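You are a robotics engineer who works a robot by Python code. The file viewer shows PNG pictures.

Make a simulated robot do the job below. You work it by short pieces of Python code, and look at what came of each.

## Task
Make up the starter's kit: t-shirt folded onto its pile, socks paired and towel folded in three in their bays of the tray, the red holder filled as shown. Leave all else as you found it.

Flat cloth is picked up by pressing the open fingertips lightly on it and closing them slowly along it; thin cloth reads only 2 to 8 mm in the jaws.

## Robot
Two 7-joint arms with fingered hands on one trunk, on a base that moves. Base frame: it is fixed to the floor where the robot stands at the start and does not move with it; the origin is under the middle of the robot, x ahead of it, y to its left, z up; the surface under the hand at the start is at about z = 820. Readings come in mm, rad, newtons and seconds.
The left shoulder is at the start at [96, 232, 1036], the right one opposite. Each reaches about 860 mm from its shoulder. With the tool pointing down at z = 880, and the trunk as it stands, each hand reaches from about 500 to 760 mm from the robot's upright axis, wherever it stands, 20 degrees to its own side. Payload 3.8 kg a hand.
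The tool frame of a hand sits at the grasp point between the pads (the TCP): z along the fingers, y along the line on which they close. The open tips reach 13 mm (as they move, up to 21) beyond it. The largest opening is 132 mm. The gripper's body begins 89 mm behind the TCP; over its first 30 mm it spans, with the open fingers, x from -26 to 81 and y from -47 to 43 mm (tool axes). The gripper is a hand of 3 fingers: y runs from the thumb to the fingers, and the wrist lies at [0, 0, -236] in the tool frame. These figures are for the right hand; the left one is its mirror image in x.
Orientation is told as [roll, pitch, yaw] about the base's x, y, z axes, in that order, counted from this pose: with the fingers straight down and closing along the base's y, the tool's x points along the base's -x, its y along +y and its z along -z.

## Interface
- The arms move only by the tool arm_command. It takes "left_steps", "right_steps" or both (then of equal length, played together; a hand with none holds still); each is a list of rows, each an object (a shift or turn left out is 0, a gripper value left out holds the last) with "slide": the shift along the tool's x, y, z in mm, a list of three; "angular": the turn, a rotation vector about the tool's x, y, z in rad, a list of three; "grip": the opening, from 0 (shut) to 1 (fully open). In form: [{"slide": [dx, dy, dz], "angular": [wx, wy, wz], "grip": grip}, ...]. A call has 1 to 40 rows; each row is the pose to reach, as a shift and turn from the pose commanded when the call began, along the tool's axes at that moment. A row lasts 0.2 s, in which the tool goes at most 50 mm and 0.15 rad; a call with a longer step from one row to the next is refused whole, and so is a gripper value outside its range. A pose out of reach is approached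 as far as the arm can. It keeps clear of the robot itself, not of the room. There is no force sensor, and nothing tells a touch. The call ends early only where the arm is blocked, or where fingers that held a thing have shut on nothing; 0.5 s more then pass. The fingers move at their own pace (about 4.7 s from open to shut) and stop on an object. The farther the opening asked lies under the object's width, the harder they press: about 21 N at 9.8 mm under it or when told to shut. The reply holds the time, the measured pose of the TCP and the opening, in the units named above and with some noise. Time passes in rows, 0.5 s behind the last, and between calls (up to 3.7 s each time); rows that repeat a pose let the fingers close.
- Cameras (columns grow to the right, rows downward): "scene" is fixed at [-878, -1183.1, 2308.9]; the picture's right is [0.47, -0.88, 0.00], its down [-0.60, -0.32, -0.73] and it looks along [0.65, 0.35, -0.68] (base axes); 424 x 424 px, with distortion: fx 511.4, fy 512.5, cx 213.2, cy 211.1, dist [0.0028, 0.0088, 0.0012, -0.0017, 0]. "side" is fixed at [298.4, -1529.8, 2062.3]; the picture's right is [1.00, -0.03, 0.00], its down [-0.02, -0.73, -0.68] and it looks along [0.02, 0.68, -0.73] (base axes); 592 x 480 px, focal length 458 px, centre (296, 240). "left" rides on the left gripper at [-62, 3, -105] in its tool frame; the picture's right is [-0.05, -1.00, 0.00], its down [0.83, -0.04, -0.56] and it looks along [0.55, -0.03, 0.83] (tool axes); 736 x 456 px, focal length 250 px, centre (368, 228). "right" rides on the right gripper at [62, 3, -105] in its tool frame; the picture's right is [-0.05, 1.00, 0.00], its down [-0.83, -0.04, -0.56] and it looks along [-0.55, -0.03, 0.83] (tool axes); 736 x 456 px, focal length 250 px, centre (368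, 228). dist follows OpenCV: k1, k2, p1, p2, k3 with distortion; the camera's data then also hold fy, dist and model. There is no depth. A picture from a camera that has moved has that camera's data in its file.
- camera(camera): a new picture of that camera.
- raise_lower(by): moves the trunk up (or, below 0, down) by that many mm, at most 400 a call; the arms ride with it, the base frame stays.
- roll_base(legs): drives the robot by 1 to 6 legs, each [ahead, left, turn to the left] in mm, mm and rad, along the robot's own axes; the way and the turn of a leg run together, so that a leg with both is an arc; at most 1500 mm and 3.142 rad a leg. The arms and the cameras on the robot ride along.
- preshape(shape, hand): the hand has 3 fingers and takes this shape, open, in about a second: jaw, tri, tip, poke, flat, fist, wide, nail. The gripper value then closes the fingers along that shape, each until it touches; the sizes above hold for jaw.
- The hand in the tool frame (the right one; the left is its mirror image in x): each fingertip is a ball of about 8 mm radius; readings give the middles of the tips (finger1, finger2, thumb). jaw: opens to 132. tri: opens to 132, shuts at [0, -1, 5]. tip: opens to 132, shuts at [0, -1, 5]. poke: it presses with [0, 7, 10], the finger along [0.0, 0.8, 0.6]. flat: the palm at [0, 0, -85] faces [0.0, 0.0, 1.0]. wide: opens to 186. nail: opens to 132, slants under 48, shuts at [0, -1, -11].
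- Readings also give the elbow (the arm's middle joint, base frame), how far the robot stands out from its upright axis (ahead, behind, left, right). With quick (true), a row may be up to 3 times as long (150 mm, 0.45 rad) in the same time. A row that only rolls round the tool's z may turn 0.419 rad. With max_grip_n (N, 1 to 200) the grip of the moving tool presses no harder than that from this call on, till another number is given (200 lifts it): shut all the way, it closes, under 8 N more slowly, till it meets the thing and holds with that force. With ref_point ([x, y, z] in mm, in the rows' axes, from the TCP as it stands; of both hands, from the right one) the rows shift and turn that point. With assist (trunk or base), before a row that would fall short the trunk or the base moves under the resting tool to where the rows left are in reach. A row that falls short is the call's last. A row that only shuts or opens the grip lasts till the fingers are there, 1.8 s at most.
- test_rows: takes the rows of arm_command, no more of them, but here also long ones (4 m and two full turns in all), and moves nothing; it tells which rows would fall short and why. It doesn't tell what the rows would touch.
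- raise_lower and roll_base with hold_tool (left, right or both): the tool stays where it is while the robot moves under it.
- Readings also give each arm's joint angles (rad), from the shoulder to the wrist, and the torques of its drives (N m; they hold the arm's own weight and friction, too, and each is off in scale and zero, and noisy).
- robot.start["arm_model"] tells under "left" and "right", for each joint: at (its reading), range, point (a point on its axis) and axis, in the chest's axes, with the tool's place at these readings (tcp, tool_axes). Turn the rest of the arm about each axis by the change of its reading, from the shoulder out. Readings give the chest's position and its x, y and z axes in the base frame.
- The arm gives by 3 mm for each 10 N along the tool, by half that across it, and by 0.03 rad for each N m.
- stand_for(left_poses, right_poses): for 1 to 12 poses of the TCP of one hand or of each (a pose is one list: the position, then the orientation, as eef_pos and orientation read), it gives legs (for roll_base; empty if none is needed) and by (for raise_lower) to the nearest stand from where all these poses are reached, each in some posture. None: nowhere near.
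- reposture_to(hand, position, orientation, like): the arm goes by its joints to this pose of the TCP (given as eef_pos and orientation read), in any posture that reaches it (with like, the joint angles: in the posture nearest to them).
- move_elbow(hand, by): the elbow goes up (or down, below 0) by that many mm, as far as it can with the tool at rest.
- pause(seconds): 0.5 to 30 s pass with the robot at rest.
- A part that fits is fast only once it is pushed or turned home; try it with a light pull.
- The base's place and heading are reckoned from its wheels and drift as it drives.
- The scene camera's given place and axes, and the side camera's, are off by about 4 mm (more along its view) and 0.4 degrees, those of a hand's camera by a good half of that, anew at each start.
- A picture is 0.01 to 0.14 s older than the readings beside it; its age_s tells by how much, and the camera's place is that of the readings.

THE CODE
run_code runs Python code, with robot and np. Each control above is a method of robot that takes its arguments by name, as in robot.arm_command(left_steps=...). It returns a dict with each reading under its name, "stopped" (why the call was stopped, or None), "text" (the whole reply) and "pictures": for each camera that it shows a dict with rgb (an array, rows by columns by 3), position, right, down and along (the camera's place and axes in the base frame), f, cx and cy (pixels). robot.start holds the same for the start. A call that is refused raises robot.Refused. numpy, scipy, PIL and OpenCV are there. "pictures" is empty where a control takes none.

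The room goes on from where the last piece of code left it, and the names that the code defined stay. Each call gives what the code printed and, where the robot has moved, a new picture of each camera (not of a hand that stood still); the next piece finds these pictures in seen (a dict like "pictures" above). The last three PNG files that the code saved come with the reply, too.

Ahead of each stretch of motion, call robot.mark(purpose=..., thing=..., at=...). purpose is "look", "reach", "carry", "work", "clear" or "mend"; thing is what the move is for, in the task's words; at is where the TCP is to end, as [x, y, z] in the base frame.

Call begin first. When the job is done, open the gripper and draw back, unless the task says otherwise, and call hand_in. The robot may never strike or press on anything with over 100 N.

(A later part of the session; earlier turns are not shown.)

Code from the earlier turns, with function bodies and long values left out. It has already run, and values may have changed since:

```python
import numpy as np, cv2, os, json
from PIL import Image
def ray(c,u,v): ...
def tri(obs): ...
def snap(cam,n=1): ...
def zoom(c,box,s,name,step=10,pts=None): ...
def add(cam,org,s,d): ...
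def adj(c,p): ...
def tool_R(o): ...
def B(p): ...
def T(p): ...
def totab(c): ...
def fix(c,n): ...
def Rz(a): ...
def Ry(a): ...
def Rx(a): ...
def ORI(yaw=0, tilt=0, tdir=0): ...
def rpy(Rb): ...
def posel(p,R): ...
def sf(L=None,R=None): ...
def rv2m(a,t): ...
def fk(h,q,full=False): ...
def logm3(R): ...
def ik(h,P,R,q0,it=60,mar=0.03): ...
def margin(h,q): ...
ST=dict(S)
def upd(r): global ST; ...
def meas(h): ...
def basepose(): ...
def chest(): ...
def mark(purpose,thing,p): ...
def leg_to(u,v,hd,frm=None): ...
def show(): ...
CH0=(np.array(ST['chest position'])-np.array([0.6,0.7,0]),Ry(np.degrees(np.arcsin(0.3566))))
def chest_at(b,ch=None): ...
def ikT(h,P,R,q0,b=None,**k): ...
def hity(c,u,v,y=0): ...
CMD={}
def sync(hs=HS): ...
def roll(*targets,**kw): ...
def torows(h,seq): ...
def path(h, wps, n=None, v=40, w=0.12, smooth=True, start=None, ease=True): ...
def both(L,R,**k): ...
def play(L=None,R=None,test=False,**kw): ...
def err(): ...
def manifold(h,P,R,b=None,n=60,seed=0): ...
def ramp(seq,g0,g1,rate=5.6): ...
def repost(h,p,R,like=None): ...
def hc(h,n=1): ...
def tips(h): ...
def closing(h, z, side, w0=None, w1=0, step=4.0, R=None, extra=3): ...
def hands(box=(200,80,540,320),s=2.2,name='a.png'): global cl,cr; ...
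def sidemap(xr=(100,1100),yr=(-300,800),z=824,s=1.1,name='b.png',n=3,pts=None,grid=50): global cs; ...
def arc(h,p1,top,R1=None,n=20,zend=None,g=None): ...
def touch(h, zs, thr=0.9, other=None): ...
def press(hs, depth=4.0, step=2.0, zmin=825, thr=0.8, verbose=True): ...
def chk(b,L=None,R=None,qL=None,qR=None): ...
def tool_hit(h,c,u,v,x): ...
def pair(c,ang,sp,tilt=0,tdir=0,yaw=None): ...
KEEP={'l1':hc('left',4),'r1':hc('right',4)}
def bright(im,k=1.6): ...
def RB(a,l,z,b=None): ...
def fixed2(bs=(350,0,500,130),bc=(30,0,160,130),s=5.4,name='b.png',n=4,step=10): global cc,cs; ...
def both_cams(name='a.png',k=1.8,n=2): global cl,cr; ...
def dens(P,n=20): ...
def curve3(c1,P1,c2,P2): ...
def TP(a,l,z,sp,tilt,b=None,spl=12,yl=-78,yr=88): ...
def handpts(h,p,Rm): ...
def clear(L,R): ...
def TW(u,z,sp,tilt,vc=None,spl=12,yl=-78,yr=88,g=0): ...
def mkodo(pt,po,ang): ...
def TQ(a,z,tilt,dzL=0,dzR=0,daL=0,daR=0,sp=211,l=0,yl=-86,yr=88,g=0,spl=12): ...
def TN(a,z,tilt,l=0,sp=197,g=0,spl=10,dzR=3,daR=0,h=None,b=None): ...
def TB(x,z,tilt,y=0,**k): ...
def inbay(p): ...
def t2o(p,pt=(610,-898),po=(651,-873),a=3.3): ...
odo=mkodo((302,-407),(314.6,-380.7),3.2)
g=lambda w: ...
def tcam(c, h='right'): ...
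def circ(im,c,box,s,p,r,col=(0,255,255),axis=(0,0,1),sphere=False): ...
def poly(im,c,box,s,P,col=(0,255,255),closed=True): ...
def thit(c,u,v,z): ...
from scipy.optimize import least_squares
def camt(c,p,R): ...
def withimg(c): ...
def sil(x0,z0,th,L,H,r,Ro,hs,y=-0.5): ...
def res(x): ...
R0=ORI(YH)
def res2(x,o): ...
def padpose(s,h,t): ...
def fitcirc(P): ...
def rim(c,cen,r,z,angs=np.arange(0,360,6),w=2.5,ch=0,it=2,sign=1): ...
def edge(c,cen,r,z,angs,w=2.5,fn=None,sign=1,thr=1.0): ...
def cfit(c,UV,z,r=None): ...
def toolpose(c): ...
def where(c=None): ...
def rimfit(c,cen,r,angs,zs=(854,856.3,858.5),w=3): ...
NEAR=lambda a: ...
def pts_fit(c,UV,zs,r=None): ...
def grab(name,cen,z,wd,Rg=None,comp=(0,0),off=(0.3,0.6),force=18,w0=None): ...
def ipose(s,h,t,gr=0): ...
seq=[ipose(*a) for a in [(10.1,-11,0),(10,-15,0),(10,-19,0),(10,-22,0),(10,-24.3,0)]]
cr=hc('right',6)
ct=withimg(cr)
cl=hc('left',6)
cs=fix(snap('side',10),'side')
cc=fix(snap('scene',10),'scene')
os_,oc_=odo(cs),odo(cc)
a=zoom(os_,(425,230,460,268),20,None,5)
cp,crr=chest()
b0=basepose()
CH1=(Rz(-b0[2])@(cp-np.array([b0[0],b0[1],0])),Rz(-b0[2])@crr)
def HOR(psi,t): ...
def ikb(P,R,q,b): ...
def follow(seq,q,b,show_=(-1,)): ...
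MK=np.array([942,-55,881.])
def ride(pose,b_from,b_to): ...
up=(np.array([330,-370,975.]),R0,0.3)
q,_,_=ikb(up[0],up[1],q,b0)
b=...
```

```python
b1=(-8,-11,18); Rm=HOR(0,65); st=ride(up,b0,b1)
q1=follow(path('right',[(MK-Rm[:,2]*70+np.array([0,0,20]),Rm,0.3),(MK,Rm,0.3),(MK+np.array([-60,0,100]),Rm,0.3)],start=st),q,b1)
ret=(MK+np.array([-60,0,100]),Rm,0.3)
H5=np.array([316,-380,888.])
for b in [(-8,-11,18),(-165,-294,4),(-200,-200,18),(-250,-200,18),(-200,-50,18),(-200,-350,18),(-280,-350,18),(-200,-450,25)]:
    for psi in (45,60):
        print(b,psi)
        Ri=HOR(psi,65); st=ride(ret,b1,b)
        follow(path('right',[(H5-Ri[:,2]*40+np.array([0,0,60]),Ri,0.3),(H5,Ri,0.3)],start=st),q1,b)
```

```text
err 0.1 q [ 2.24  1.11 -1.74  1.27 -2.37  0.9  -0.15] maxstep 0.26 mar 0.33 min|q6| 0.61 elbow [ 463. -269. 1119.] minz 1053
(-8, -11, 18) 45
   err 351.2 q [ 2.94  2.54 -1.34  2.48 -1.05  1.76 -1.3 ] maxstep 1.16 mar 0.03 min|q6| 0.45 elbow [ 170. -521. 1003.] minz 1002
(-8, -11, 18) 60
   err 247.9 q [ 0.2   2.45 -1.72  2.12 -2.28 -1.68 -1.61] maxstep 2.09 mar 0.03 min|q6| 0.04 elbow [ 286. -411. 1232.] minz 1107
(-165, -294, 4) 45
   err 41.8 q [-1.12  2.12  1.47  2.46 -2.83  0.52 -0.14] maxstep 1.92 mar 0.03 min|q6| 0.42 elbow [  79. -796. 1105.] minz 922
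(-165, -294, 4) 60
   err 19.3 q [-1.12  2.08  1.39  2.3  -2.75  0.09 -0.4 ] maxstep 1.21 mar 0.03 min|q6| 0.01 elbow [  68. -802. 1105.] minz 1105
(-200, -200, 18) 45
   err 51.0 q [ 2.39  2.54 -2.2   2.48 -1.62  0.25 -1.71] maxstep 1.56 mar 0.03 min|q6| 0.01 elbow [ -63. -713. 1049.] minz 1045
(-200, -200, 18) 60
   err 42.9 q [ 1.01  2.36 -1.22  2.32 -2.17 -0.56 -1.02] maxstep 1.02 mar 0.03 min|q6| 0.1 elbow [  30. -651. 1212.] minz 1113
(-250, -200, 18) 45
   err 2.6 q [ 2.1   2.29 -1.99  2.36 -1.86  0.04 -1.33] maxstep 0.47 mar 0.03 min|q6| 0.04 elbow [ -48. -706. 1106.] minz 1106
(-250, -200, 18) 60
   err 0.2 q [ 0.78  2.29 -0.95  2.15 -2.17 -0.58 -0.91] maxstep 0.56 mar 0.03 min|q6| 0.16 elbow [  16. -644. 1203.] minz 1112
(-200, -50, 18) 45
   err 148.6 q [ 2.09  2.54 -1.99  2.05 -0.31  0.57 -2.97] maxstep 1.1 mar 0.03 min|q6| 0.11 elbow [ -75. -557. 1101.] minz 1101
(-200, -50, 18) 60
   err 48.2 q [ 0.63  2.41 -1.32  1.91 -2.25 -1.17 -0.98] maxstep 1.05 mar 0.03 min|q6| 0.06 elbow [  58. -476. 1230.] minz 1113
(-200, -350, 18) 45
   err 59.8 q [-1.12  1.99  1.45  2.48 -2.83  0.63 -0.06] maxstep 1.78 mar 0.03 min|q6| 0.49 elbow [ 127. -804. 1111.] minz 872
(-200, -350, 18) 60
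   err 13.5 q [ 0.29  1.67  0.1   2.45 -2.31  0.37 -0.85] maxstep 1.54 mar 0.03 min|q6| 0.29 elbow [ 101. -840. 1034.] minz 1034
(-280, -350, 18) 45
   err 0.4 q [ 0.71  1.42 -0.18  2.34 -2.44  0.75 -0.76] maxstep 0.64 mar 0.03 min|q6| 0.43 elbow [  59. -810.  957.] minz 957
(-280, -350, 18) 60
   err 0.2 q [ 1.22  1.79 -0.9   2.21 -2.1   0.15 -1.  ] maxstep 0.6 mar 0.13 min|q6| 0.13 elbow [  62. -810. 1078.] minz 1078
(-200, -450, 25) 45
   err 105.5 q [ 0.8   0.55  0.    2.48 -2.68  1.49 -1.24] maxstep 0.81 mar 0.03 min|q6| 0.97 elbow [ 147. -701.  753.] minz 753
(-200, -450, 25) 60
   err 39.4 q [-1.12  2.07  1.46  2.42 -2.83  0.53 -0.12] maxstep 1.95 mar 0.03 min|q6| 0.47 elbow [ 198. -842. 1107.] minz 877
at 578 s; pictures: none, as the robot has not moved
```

```python
for b in [(-380,-350,18),(-430,-350,18),(-400,-250,18),(-400,-450,18),(-380,-520,18),(-400,-400,30),(-400,-300,4)]:
    for psi in (35,45,60):
        print(b,psi)
        Ri=HOR(psi,65); st=ride(ret,b1,b)
        follow(path('right',[(H5-Ri[:,2]*40+np.array([0,0,60]),Ri,0.3),(H5,Ri,0.3)],start=st),q1,b)
```

```text
(-380, -350, 18) 35
   err 0.2 q [ 1.19  1.46 -0.68  2.08 -2.57  0.72 -0.53] maxstep 0.29 mar 0.28 min|q6| 0.66 elbow [  11. -772.  996.] minz 996
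(-380, -350, 18) 45
   err 0.2 q [ 1.28  1.56 -0.83  1.99 -2.34  0.43 -0.75] maxstep 0.26 mar 0.35 min|q6| 0.38 elbow [   4. -781. 1027.] minz 1027
(-380, -350, 18) 60
   err 0.1 q [ 1.44  1.6  -1.05  1.81 -1.05  0.27 -2.1 ] maxstep 0.55 mar 0.4 min|q6| 0.27 elbow [   7. -778. 1047.] minz 1047
(-430, -350, 18) 35
   err 0.2 q [ 1.34  1.42 -0.82  1.88 -2.47  0.62 -0.63] maxstep 0.24 mar 0.38 min|q6| 0.58 elbow [ -21. -754. 1001.] minz 1001
(-430, -350, 18) 45
   err 0.1 q [ 1.54  1.52 -1.11  1.79 -2.14  0.32 -0.92] maxstep 0.3 mar 0.4 min|q6| 0.31 elbow [ -24. -758. 1040.] minz 1040
(-430, -350, 18) 60
   err 0.1 q [ 1.37  1.44 -0.85  1.57 -1.05  0.45 -2.2 ] maxstep 0.48 mar 0.43 min|q6| 0.32 elbow [ -22. -755. 1008.] minz 1008
(-400, -250, 18) 35
   err 0.4 q [ 1.09  1.76 -0.76  1.99 -2.52  0.32 -0.46] maxstep 0.39 mar 0.3 min|q6| 0.29 elbow [ -58. -712. 1068.] minz 1068
(-400, -250, 18) 45
   err 0.1 q [ 1.66  1.81 -1.43  1.88 -1.23  0.06 -1.78] maxstep 0.66 mar 0.4 min|q6| 0.06 elbow [ -55. -704. 1095.] minz 1095
(-400, -250, 18) 60
   err 0.4 q [ 0.99  1.66 -0.59  1.63 -0.57  0.5  -2.65] maxstep 0.64 mar 0.14 min|q6| 0.27 elbow [ -49. -709. 1037.] minz 1037
(-400, -450, 18) 35
   err 0.2 q [ 1.54  1.2  -0.97  1.91 -2.65  0.86 -0.45] maxstep 0.24 mar 0.21 min|q6| 0.86 elbow [  50. -788.  984.] minz 984
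(-400, -450, 18) 45
   err 0.1 q [ 1.47  1.24 -0.89  1.85 -2.43  0.65 -0.76] maxstep 0.23 mar 0.37 min|q6| 0.62 elbow [  41. -804.  980.] minz 980
(-400, -450, 18) 60
   err 0.1 q [ 1.76  1.36 -1.31  1.7  -1.62  0.25 -1.48] maxstep 0.32 mar 0.4 min|q6| 0.25 elbow [  43. -808. 1043.] minz 1043
(-380, -520, 18) 35
   err 0.2 q [ 1.77  1.07 -1.23  1.87 -2.73  0.95 -0.25] maxstep 0.21 mar 0.13 min|q6| 0.95 elbow [  96. -798. 1010.] minz 1010
(-380, -520, 18) 45
   err 0.2 q [ 1.58  1.07 -0.97  1.83 -2.57  0.78 -0.63] maxstep 0.22 mar 0.3 min|q6| 0.78 elbow [  84. -819.  971.] minz 971
(-380, -520, 18) 60
   err 0.1 q [ 1.7   1.18 -1.16  1.71 -2.07  0.41 -1.09] maxstep 0.2 mar 0.39 min|q6| 0.41 elbow [  83. -836. 1010.] minz 1010
(-400, -400, 30) 35
   err 0.3 q [ 1.15  1.73 -0.79  2.14 -2.74  0.68 -0.15] maxstep 0.28 mar 0.12 min|q6| 0.66 elbow [  38. -774. 1061.] minz 1061
(-400, -400, 30) 45
   err 0.4 q [ 0.89  1.74 -0.53  2.04 -2.56  0.41 -0.41] maxstep 0.59 mar 0.22 min|q6| 0.35 elbow [  26. -787. 1059.] minz 1059
(-400, -400, 30) 60
   err 0.4 q [ 1.38  1.83 -1.13  1.89 -0.72  0.1  -2.32] maxstep 0.7 mar 0.41 min|q6| 0.1 elbow [  27. -780. 1089.] minz 1089
(-400, -300, 4) 35
   err 0.1 q [ 1.53  1.2  -0.94  1.8  -2.36  0.6  -0.84] maxstep 0.2 mar 0.38 min|q6| 0.58 elbow [ -46. -737.  983.] minz 983
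(-400, -300, 4) 45
   err 0.1 q [ 1.75  1.29 -1.28  1.7  -1.88  0.3  -1.22] maxstep 0.31 mar 0.4 min|q6| 0.3 elbow [ -44. -741. 1034.] minz 1034
(-400, -300, 4) 60
   err 0.1 q [ 1.49  1.14 -0.81  1.46 -1.18  0.63 -2.23] maxstep 0.36 mar 0.43 min|q6| 0.37 elbow [ -41. -728.  969.] minz 969
at 578 s; pictures: none, as the robot has not moved
```

```python
pc,Rc=CMD['right']
top=np.array([372,-365,985.])
mark('clear','torch',top)
seq=[(pc+np.array([0,0,0.8]),Rc,g(22)),(pc+np.array([0,0,1.2]),Rc,g(27.5)),(pc+np.array([0,0,2]),Rc,g(33)),(pc+np.array([0,0,8]),Rc,g(38))]
s2=path('right',[(pc+np.array([0,0,58]),R0,g(40)),(top,ORI(108,14,10),g(40))],start=seq[-1],v=30)
r=play(None,seq+s2,test=True)
if 'every row' in r['text']:
    play(None,seq+s2); show()
    cr=hc('right',4); KEEP['five']=cr
    mark('reach','marker',(941,-56,881))
    if not ST['stopped']:
        roll((-8,-11,18)); sync(); show()
        both_cams(k=1.5)
```

```text
TEST 12 rows: every row is in reach
right fingertips at the last pose, as now bent (base frame): [[190.0, -492.0, 978.0], [191.0, -468.0, 976.0], [218.0, -482.0, 985.0]]
t 581.5 base [-165.4 -294.4    4.4] stopped None
  left [ 385.7  109.8 1000.4] z [ 0. -0. -1.] y [0.99 0.17 0.  ] w 41.4 q [ 2.22  1.35 -1.25  1.25 -1.39  1.9  -2.6 ]
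  right [ 373.8 -365.4  984.3] z [ 0.24  0.04 -0.97] y [-0.92 -0.3  -0.24] w 38.9 q [ 2.37  1.12 -1.34  1.8  -1.38  1.6   0.98]
t 584.4 base [-2.6 -5.2 18.8] stopped None
  left [ 431.3  522.2 1000.8] z [ 0. -0. -1.] y [0.91 0.41 0.  ] w 41.4 q [ 2.22  1.35 -1.25  1.25 -1.39  1.9  -2.6 ]
  right [537.3  59.1 984. ] z [ 0.22  0.1  -0.97] y [-0.81 -0.53 -0.24] w 38.9 q [ 2.37  1.13 -1.34  1.8  -1.38  1.6   0.98]
at 584 s; pictures: scene, right, left, side, a.png
```

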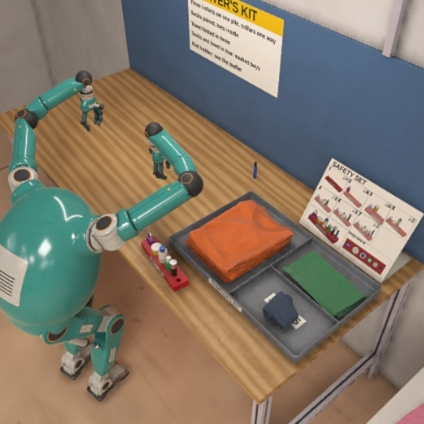

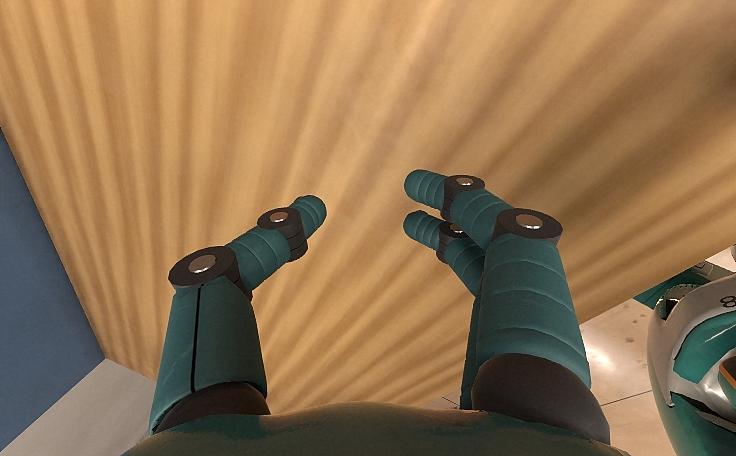

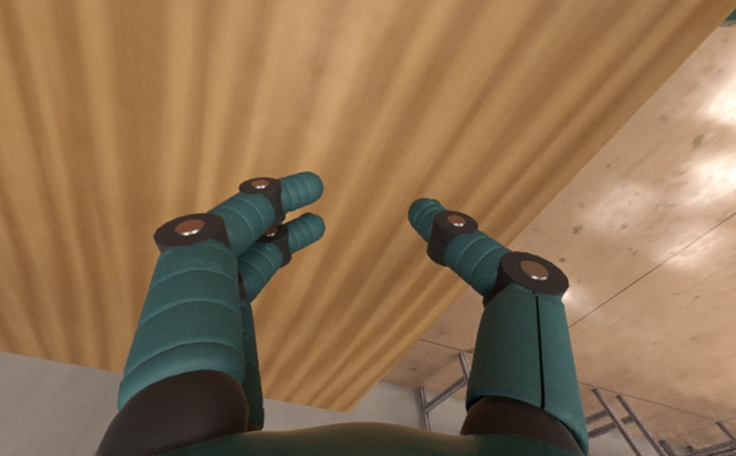

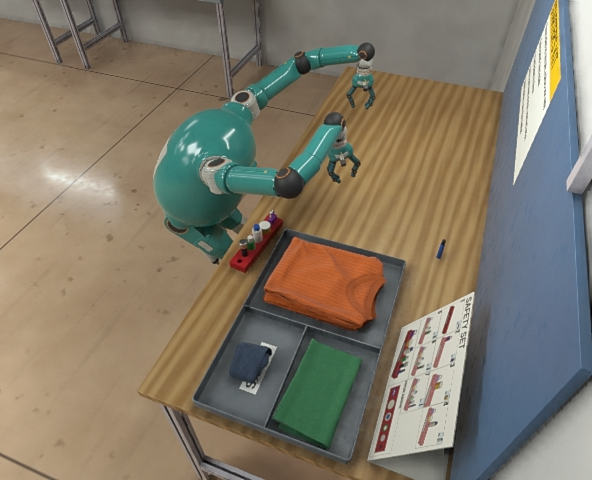

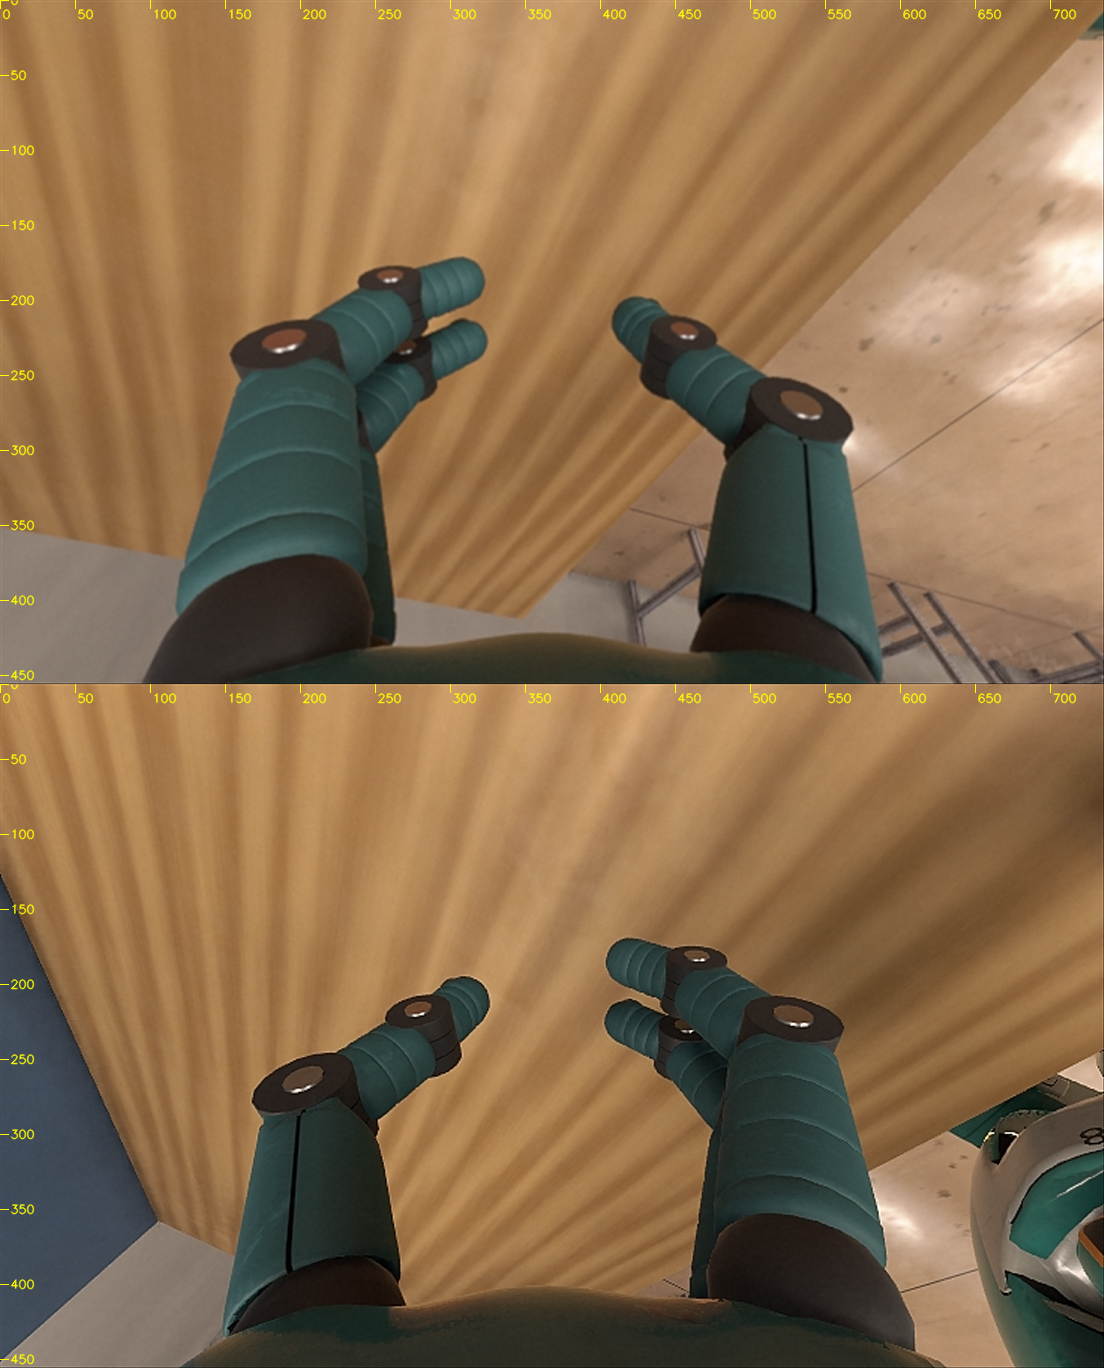

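```python
cs=fix(snap('side',6),'side'); cc=fix(snap('scene',6),'scene'); os_,oc_=odo(cs),odo(cc)
T_=list(tips('right'))
a=zoom(os_,(315,140,375,195),13,None,5,pts=T_); b=zoom(oc_,(135,135,195,190),13,None,5,pts=T_)
Image.fromarray(np.hstack([a,b])).save('a.png')
Rm=HOR(0,60); MK=np.array([941,-56.5,879.])
pre=MK-Rm[:,2]*5+np.array([-62,0,22])
Rw=[((760,-20,965),ORI(160,45,5),g(38)),(pre,Rm,g(36))]
seq=path('right',Rw,v=40)
play(None,seq+path('right',[(MK,Rm,g(30))],start=seq[-1]),test=True)
follow(seq,np.array(ST['right_joint angles']),basepose());
```

```text
TEST 17 rows: every row is in reach
right fingertips at the last pose, as now bent (base frame): [[846.0, -445.0, 887.0], [834.0, -440.0, 866.0], [861.0, -389.0, 877.0]]
   err 0.1 q [ 2.1   1.13 -1.69  1.33 -2.41  0.9  -0.1 ] maxstep 0.12 mar 0.43 min|q6| 0.9 elbow [ 474. -273. 1087.] minz 1087
at 584 s; pictures: scene, side, a.png
```

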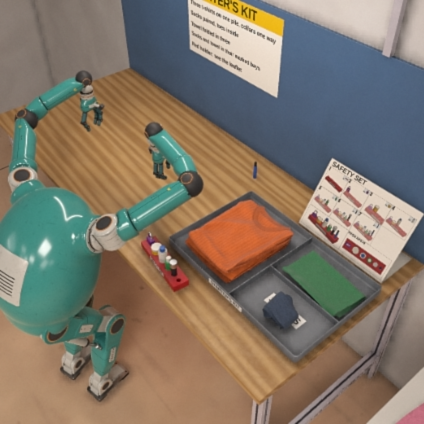

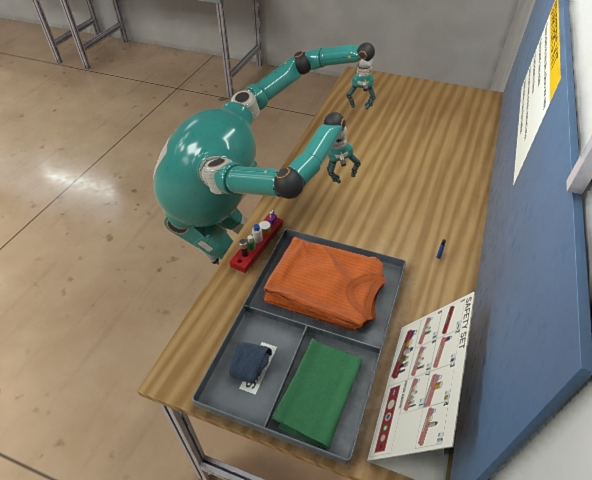

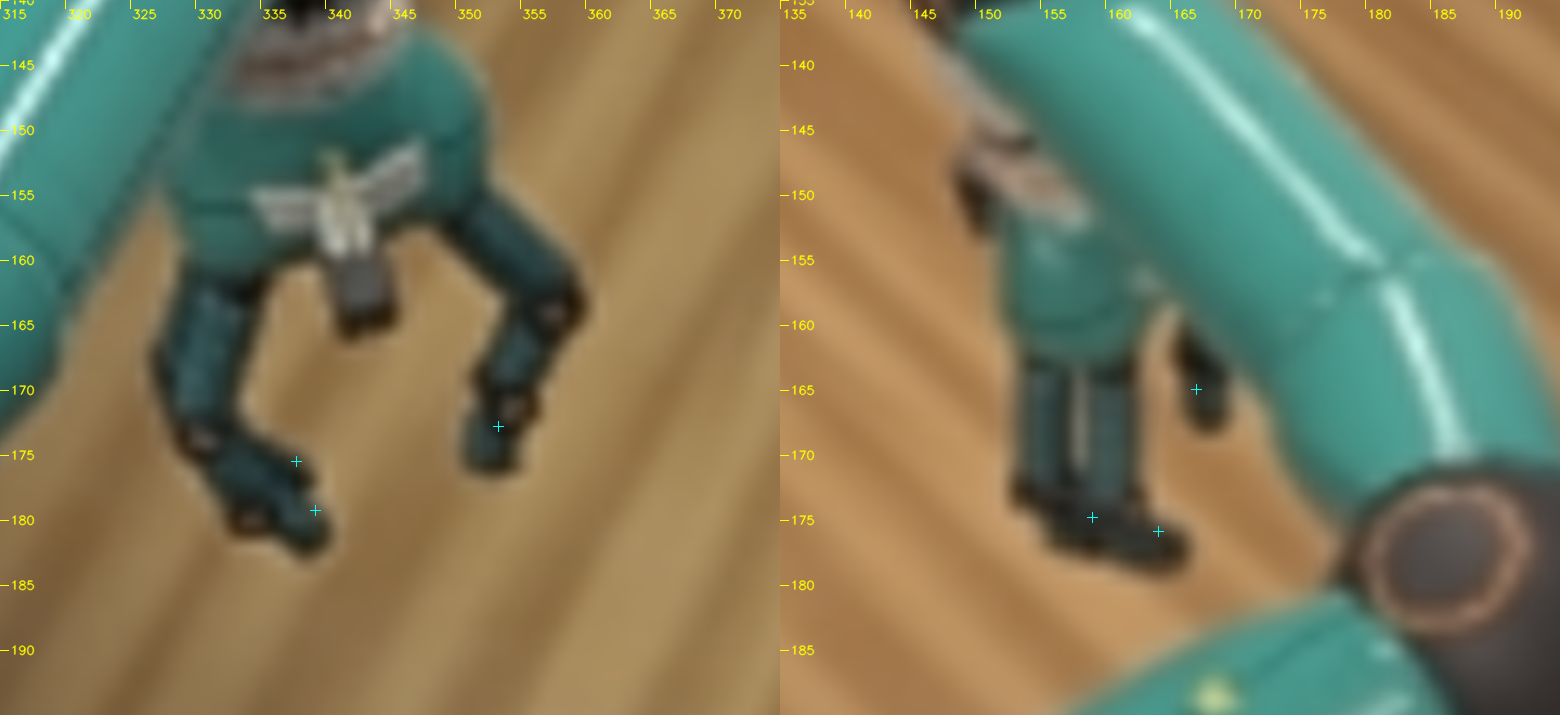

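```python
MK=np.array([943,-51,879.]); pre=MK-Rm[:,2]*5+np.array([-62,0,20])
Rw=[((760,-15,962),ORI(160,45,5),g(38)),(pre,Rm,g(36))]
seq=path('right',Rw,v=40)
mark('reach','marker',MK-Rm[:,2]*5)
play(None,seq); show(); print(T(ST['right_elbow']))
cr=hc('right',6); ct=withimg(cr); KEEP['mk0']=cr; print(toolpose(cr)[0],pre)
zoom(ct,(300,60,440,260),6,'a.png',10);
```

```text
t 587.7 base [-2.3 -4.8 18.8] stopped None
  left [ 431.4  523.3 1000.5] z [ 0. -0. -1.] y [0.91 0.41 0.  ] w 41.4 q [ 2.22  1.35 -1.25  1.25 -1.39  1.9  -2.6 ]
  right [876.5 -50.3 902.2] z [ 0.87 -0.   -0.5 ] y [-0. -1.  0.] w 36.4 q [ 2.09  1.12 -1.66  1.31 -2.42  0.91 -0.11]
[ 476.14194543 -268.19184887 1083.        ]
[876.30763702 -48.68265144 903.04057856] [876.66987298 -51.         901.5       ]
at 588 s; pictures: scene, right, side, a.png
```

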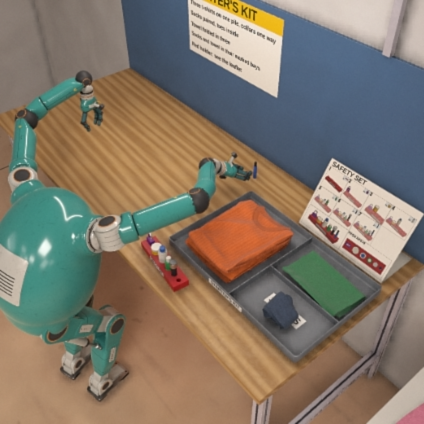

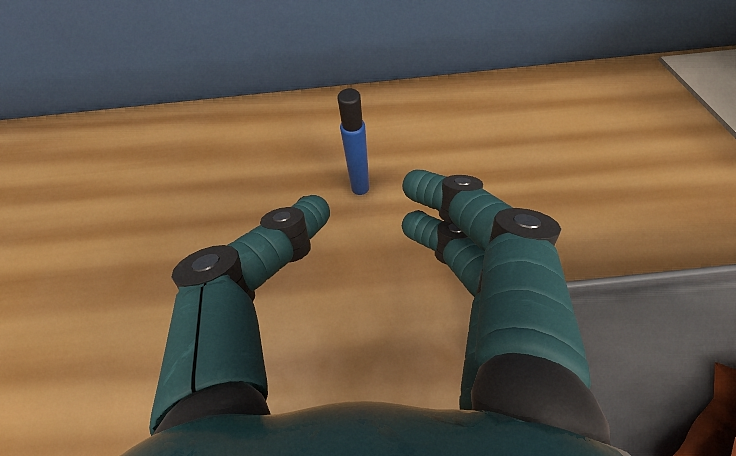

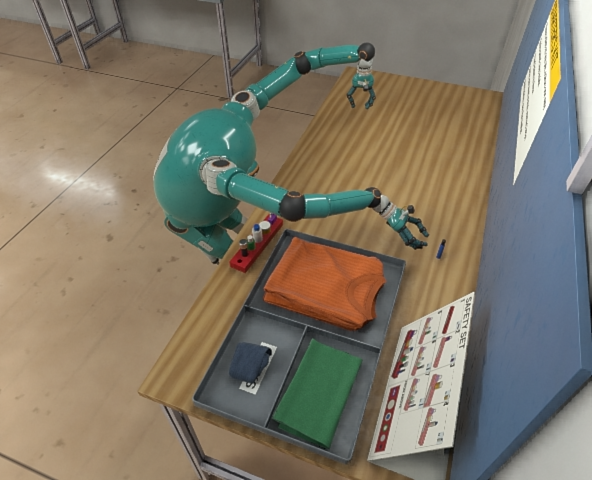

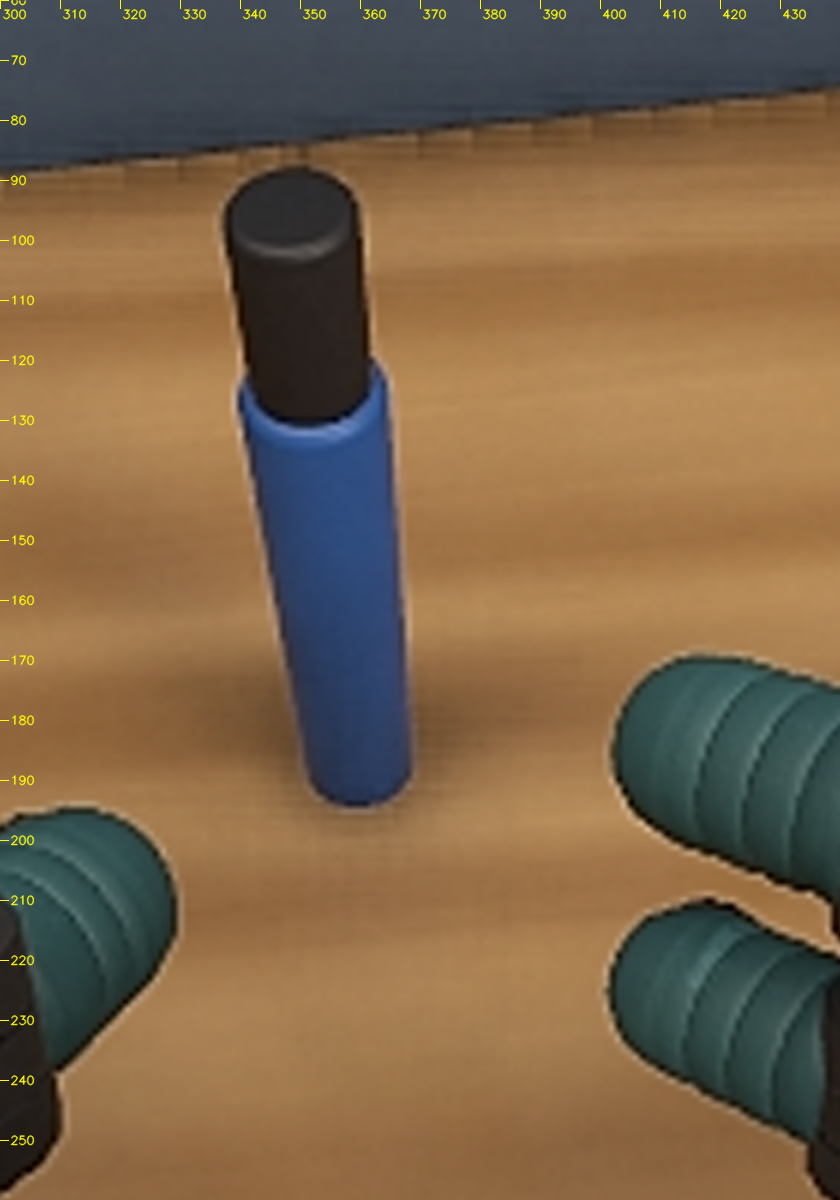

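```python
cr=hc('right',6); KEEP['mk0']=cr; print(toolpose(cr)[0],np.round(toolpose(cr)[1],3))
F=np.array([(350.8,187),(353,191.5),(359.5,194.3),(365.5,192.3),(368.5,187)])
pts_fit(cr,F,(822,826,830)); pts_fit(cr,F,(822,826,830),7.7)
pts_fit(cr,[(339.5,126),(344,132.5),(353,135),(361,132),(364.5,124)],(888,892,896))
pts_fit(cr,[(337.2,96),(341,90.3),(350,87.7),(357,90.5),(360,96),(348.5,103.5)],(910,914,918))
Image.fromarray(zoom(cr,(320,70,400,210),9,None,10)).save('a.png')
```

```text
[876.30763702 -48.68265144 903.04057856] [[ 0.497 -0.001  0.868]
 [ 0.002 -1.    -0.002]
 [ 0.868  0.003 -0.497]]
  z 822 (array([950.74, -40.19]), 8.01, 0.14)
  z 826 (array([947.85, -40.45]), 7.84, 0.13)
  z 830 (array([944.95, -40.71]), 7.66, 0.13)
  z 822 (array([950.38, -40.25]), 7.7, 0.21)
  z 826 (array([947.68, -40.47]), 7.7, 0.15)
  z 830 (array([944.99, -40.71]), 7.7, 0.13)
  z 888 (array([953.35, -39.95]), 8.48, 0.23)
  z 892 (array([948.77, -40.36]), 8.2, 0.22)
  z 896 (array([944.19, -40.77]), 7.91, 0.21)
  z 910 (array([953.61, -39.9 ]), 6.94, 0.2)
  z 914 (array([947.99, -40.41]), 6.65, 0.19)
  z 918 (array([942.38, -40.91]), 6.37, 0.18)
at 588 s; pictures: a.png
```

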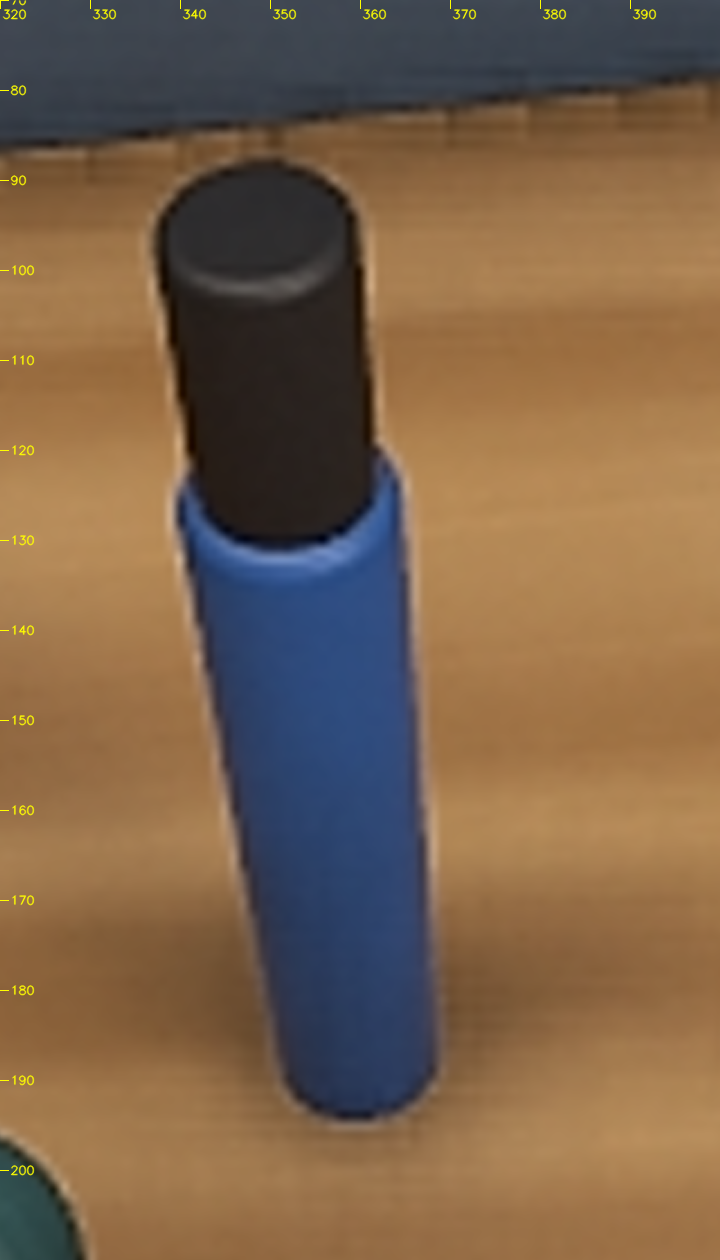

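```python
MK=np.array([947.3,-40.5,876.]); GP=np.array([0,0.8,4.5])
tg=MK-Rm@GP+np.array([0,-1.2,-0.8])
seq=path('right',[(tg+np.array([-25,0,6]),Rm,g(34)),(tg,Rm,g(30))],v=20)
play(None,seq); show()
cr=hc('right',6); ct=withimg(cr); KEEP['mk1']=cr; print(toolpose(cr)[0],tg,ST['right_fingertips'])
zoom(ct,(300,90,440,290),6,'a.png',10);
```

```text
t 590.0 base [-2.3 -4.8 18.8] stopped None
  left [ 431.4  523.3 1000.4] z [ 0. -0. -1.] y [0.91 0.41 0.  ] w 41.4 q [ 2.22  1.35 -1.25  1.25 -1.39  1.9  -2.6 ]
  right [943.3 -42.2 877.8] z [ 0.87 -0.   -0.5 ] y [-0. -1.  0.] w 31.3 q [ 2.02  0.87 -1.64  0.78 -2.26  0.69 -0.36]
[943.32623426 -40.57444785 878.77657999] [943.40288568 -40.9        877.45      ] [[12.5, 23.0, 5.2], [-11.8, 22.8, 4.6], [0.3, -24.6, 4.5]]
at 590 s; pictures: scene, right, side, a.png
```

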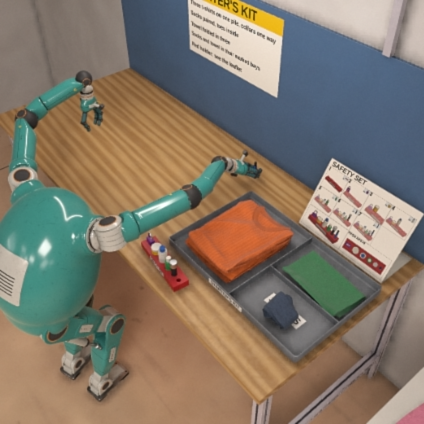

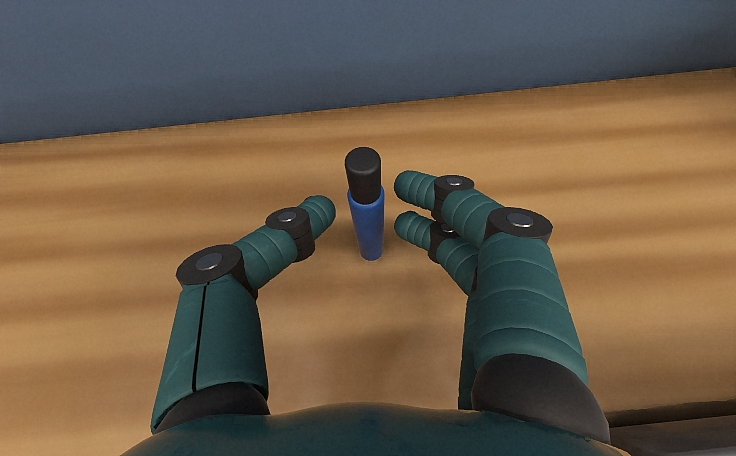

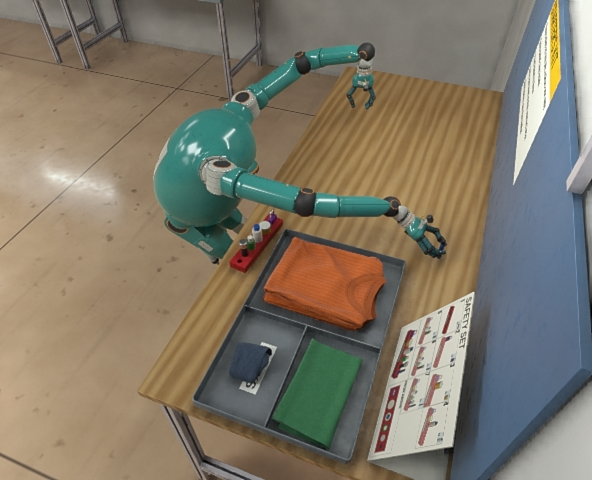

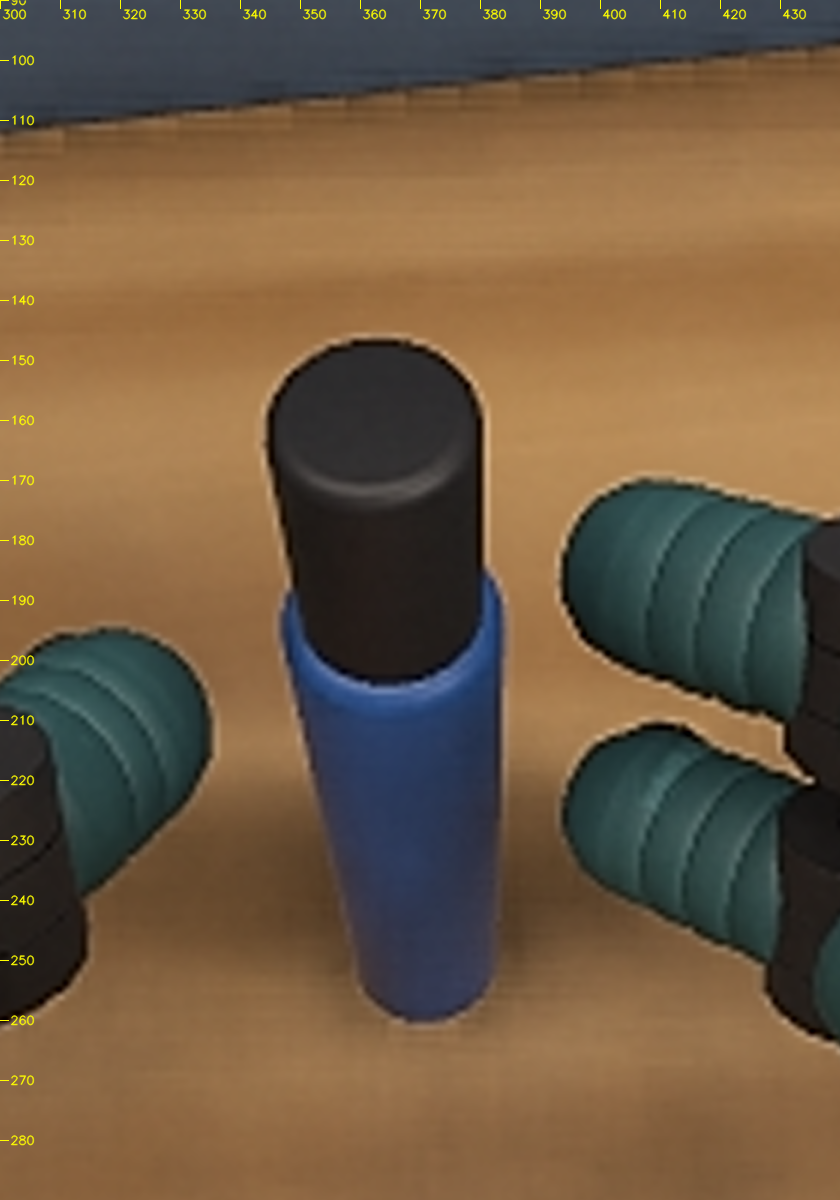

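```python
c0=KEEP['mk0']; cr=hc('right',6); ct=withimg(cr); KEEP['mk1']=cr
F0=np.array([(350.8,187),(353,191.5),(359.5,194.3),(365.5,192.3),(368.5,187)]); F1=np.array([(359.4,251),(362,256.5),(370.5,260.3),(379,257),(382.3,250)])
T0=np.array([(337.2,96),(341,90.3),(350,87.7),(357,90.5),(360,96)]); T1=np.array([(344.2,163),(349,151.7),(363,146.3),(375,150.5),(380.5,161)])
for z in (820,823,826,829): print('foot',z,cfit(c0,F0,z,7.75),cfit(cr,F1,z,7.75),cfit(cr,F1,z))
for z in (908,911,914,917): print('top',z,cfit(c0,T0,z,6.5),cfit(cr,T1,z,6.5),cfit(cr,T1,z))
p,R=toolpose(cr); print('grip point',p+R@np.array([0.1,0.8,4.7]))
print([np.round(p+R@thit(ct,u,v,z),1) for u,v,z in [(335.3,211,4.3),(393.5,186,5),(393.7,226,5)]])
```

```text
foot 820 (array([951.79, -40.13]), 7.75, 0.23) (array([947.24, -40.63]), 7.75, 0.14) (array([947.63, -40.65]), 8.06, 0.01)
foot 823 (array([949.77, -40.29]), 7.75, 0.17) (array([946.25, -40.71]), 7.75, 0.08) (array([946.46, -40.71]), 7.91, 0.01)
foot 826 (array([947.74, -40.46]), 7.75, 0.14) (array([945.27, -40.77]), 7.75, 0.01) (array([945.29, -40.77]), 7.76, 0.01)
foot 829 (array([945.72, -40.65]), 7.75, 0.13) (array([944.29, -40.84]), 7.75, 0.06) (array([944.11, -40.84]), 7.62, 0.01)
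top 908 (array([957.17, -39.55]), 6.5, 0.33) (array([951.25, -40.32]), 6.5, 0.34) (array([950.55, -40.36]), 7.11, 0.09)
top 911 (array([952.7 , -39.98]), 6.5, 0.24) (array([948.27, -40.48]), 6.5, 0.19) (array([947.9 , -40.51]), 6.83, 0.09)
top 914 (array([948.26, -40.42]), 6.5, 0.19) (array([945.31, -40.65]), 6.5, 0.08) (array([945.26, -40.66]), 6.55, 0.08)
top 917 (array([943.8 , -40.79]), 6.5, 0.19) (array([942.34, -40.8 ]), 6.5, 0.14) (array([942.61, -40.8 ]), 6.27, 0.08)
grip point [947.44309044 -41.38773455 876.51161643]
[array([946.9, -24.8, 876.2]), array([953.3, -53.8, 886.1]), array([941.9, -54. , 866.5])]
at 590 s; pictures: none, as the robot has not moved
```

```python
pc,Rc=CMD['right']; tg=pc+np.array([-2.5,0,0])
seq=[(tg,Rc,g(26)),(tg,Rc,g(22)),(tg,Rc,g(19))]+[(tg,Rc,0)]*2
play(None,seq,max_grip_n=16); show()
cr=hc('right',6); ct=withimg(cr); KEEP['mk2']=cr; print(toolpose(cr)[0],tg,ST['right_fingertips'])
zoom(ct,(300,120,440,290),7,'a.png',10);
```

```text
t 592.1 base [-2.3 -4.8 18.8] stopped None
  left [ 431.4  523.3 1000.4] z [ 0. -0. -1.] y [0.91 0.41 0.  ] w 41.4 q [ 2.22  1.35 -1.25  1.25 -1.39  1.9  -2.6 ]
  right [941.  -41.7 877.7] z [ 0.87 -0.   -0.5 ] y [-0. -1.  0.] w 14.0 q [ 2.02  0.88 -1.64  0.81 -2.27  0.7  -0.35]
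[941.10802642 -40.14536378 878.77691767] [940.90288568 -40.9        877.45      ] [[12.3, 13.2, 3.9], [-12.6, 14.2, 3.5], [0.3, -12.0, 3.4]]
at 592 s; pictures: scene, right, side, a.png
```

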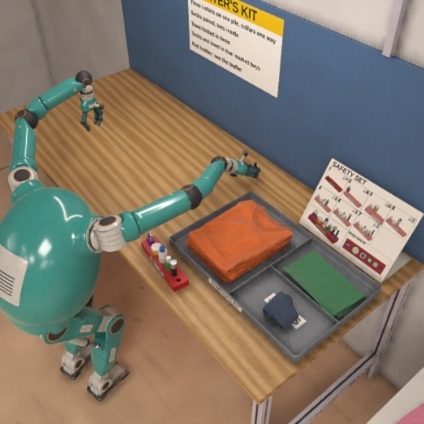

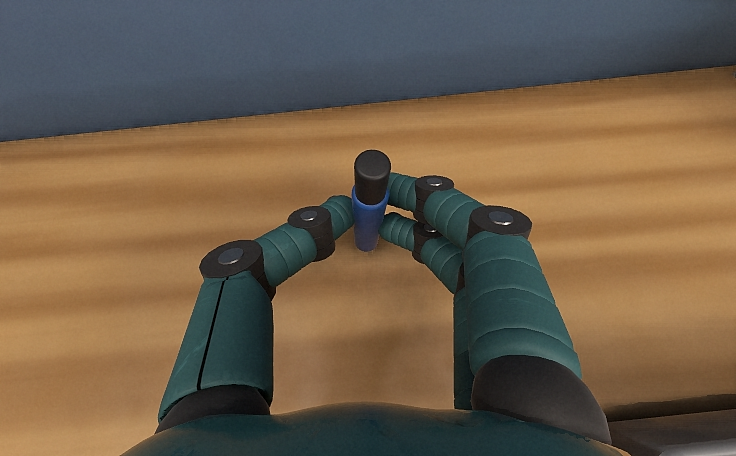

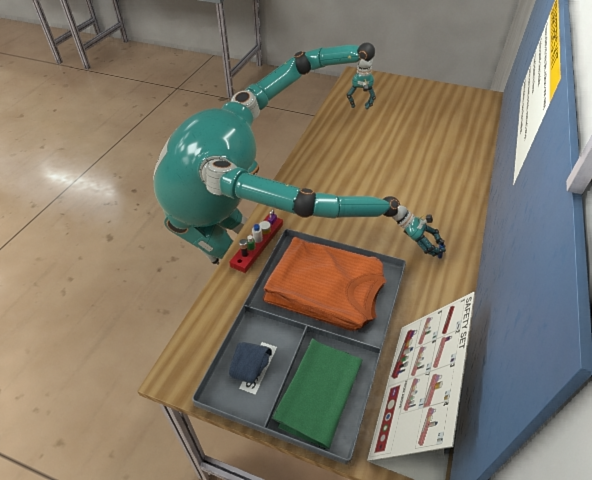

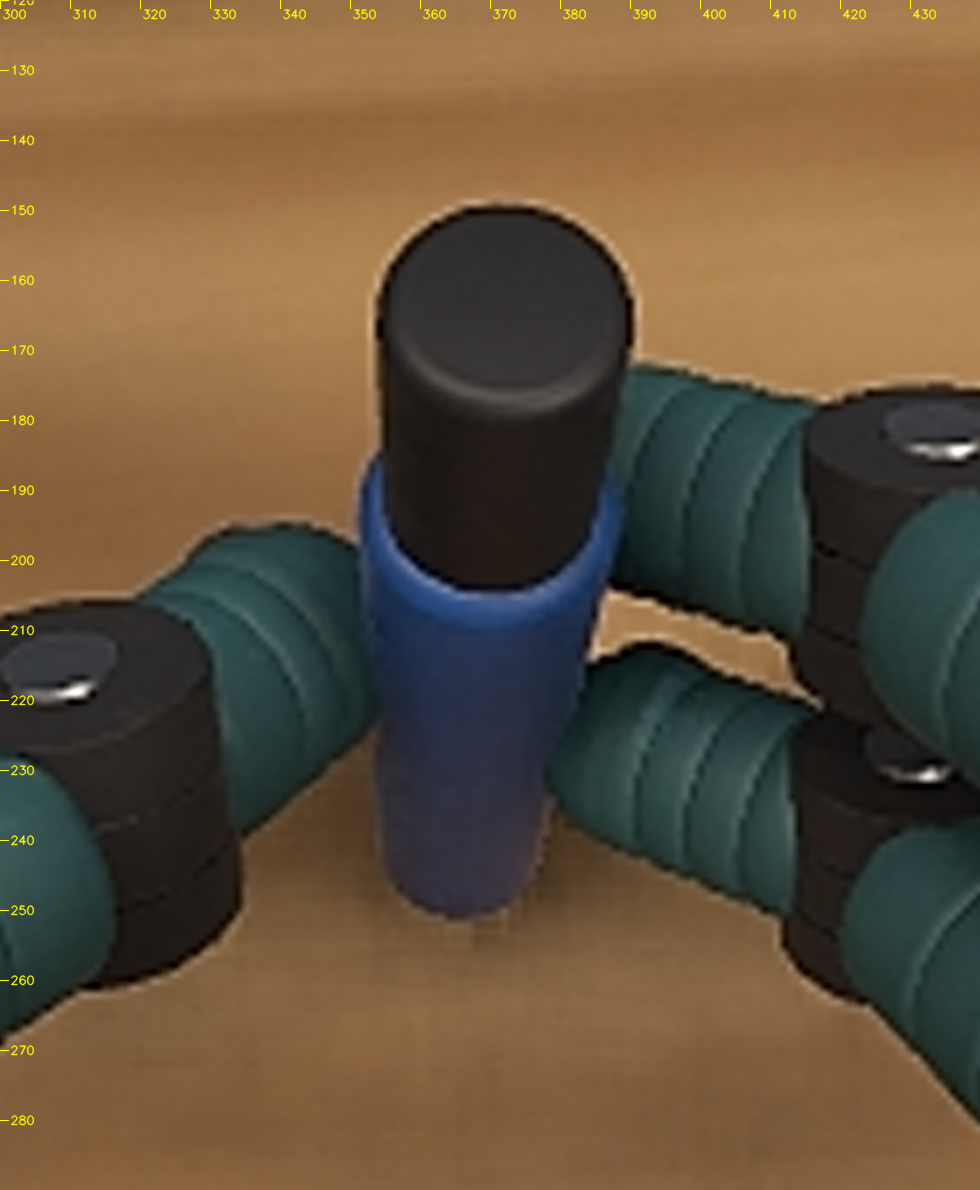

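```python
def mk_fit(ct,Fp,Tp,x0=None,rF=7.72,rT=6.5,Ln=88,verbose=True):
    # unknown: foot centre (3), axis angles (2); tool frame
    def geom(x):
        ax=np.array([np.sin(x[3])*np.cos(x[4]),np.sin(x[4]),-np.cos(x[3])*np.cos(x[4])]); return x[:3],ax
    def res(x):
        f,ax=geom(x); out=[]
        for P,c,r in ((Fp,f,rF),(Tp,f+ax*Ln,rT)):
            for u,v in P:
                d=ray(ct,u,v); t=((c-ct['position'])@ax)/(d@ax); out.append(np.linalg.norm(ct['position']+t*d-c)-r)
        # the axis passes the grip point
        w=np.array([0,1.2,4])-f; out.append(0.15*(w@ax-50.5))
        return out
    f=least_squares(res,[-44,0,29,1.0,0] if x0 is None else x0); foot,ax=geom(f.x)
    if verbose: print('foot',foot.round(2),'axis',ax.round(3),'pitch',np.degrees(f.x[3]).round(1),'roll',np.degrees(f.x[4]).round(1),'rms',np.std(f.fun).round(2),'at grip',(foot+ax*((np.array([0,1.2,4])-foot)@ax)).round(1),round((np.array([0,1.2,4])-foot)@ax,1))
    return foot,ax
mk_fit(withimg(KEEP['mk1']),F1,T1)
F2=np.array([(354.3,242),(357.3,247.7),(365.5,251.2),(374,247.7),(377.3,241)]); T2=np.array([(353.4,166),(358,154.5),(371.5,149),(385,153.5),(390.7,165)])
mk_fit(ct,F2,T2)
b1=basepose(); b2=(-400,-460,18.8)
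Ri=HOR(45,62); hold=ride((np.array([335,-425,1000.]),Ri,0),b2,b1); print(hold[0])
pc,Rc=CMD['right']
Rw=[(pc+np.array([-4,0,35]),Rc,0),((880,-20,975),HOR(12,60),0),hold]
seq=path('right',Rw,v=36)
q2=follow(seq,np.array(ST['right_joint angles']),b1)
follow(path('right',[(H5+np.array([-10,-10,35]),HOR(45,75),0),(H5+np.array([0,0,20]),HOR(45,62),0),(H5,HOR(45,62),0)],start=ride(hold,b1,b2)),q2,b2)
play(None,seq,test=True);
```

```text
foot [-44.4    0.08  27.7 ] axis [ 0.864  0.001 -0.503] pitch 59.8 roll 0.1 rms 0.06 at grip [-0.9  0.1  2.4] 50.3
foot [-40.13  -3.14  32.47] axis [ 0.807  0.078 -0.586] pitch 54.0 roll 4.5 rms 0.09 at grip [-0.3  0.7  3.5] 49.4
[ 732.6816443   29.7032048 1000.       ]
   err 0.1 q [ 2.01  1.47 -1.31  1.79 -1.9   0.59 -0.96] maxstep 0.16 mar 0.64 min|q6| 0.59 elbow [ 428. -372. 1101.] minz 1059
   err 0.3 q [ 1.38  1.15 -0.7   1.83 -2.35  0.8  -0.93] maxstep 0.36 mar 0.26 min|q6| 0.56 elbow [  45. -796.  952.] minz 942
TEST 11 rows: every row is in reach
right fingertips at the last pose, as now bent (base frame): [[701.0, -263.0, 1009.0], [691.0, -268.0, 988.0], [685.0, -242.0, 999.0]]
at 592 s; pictures: scene, side
```

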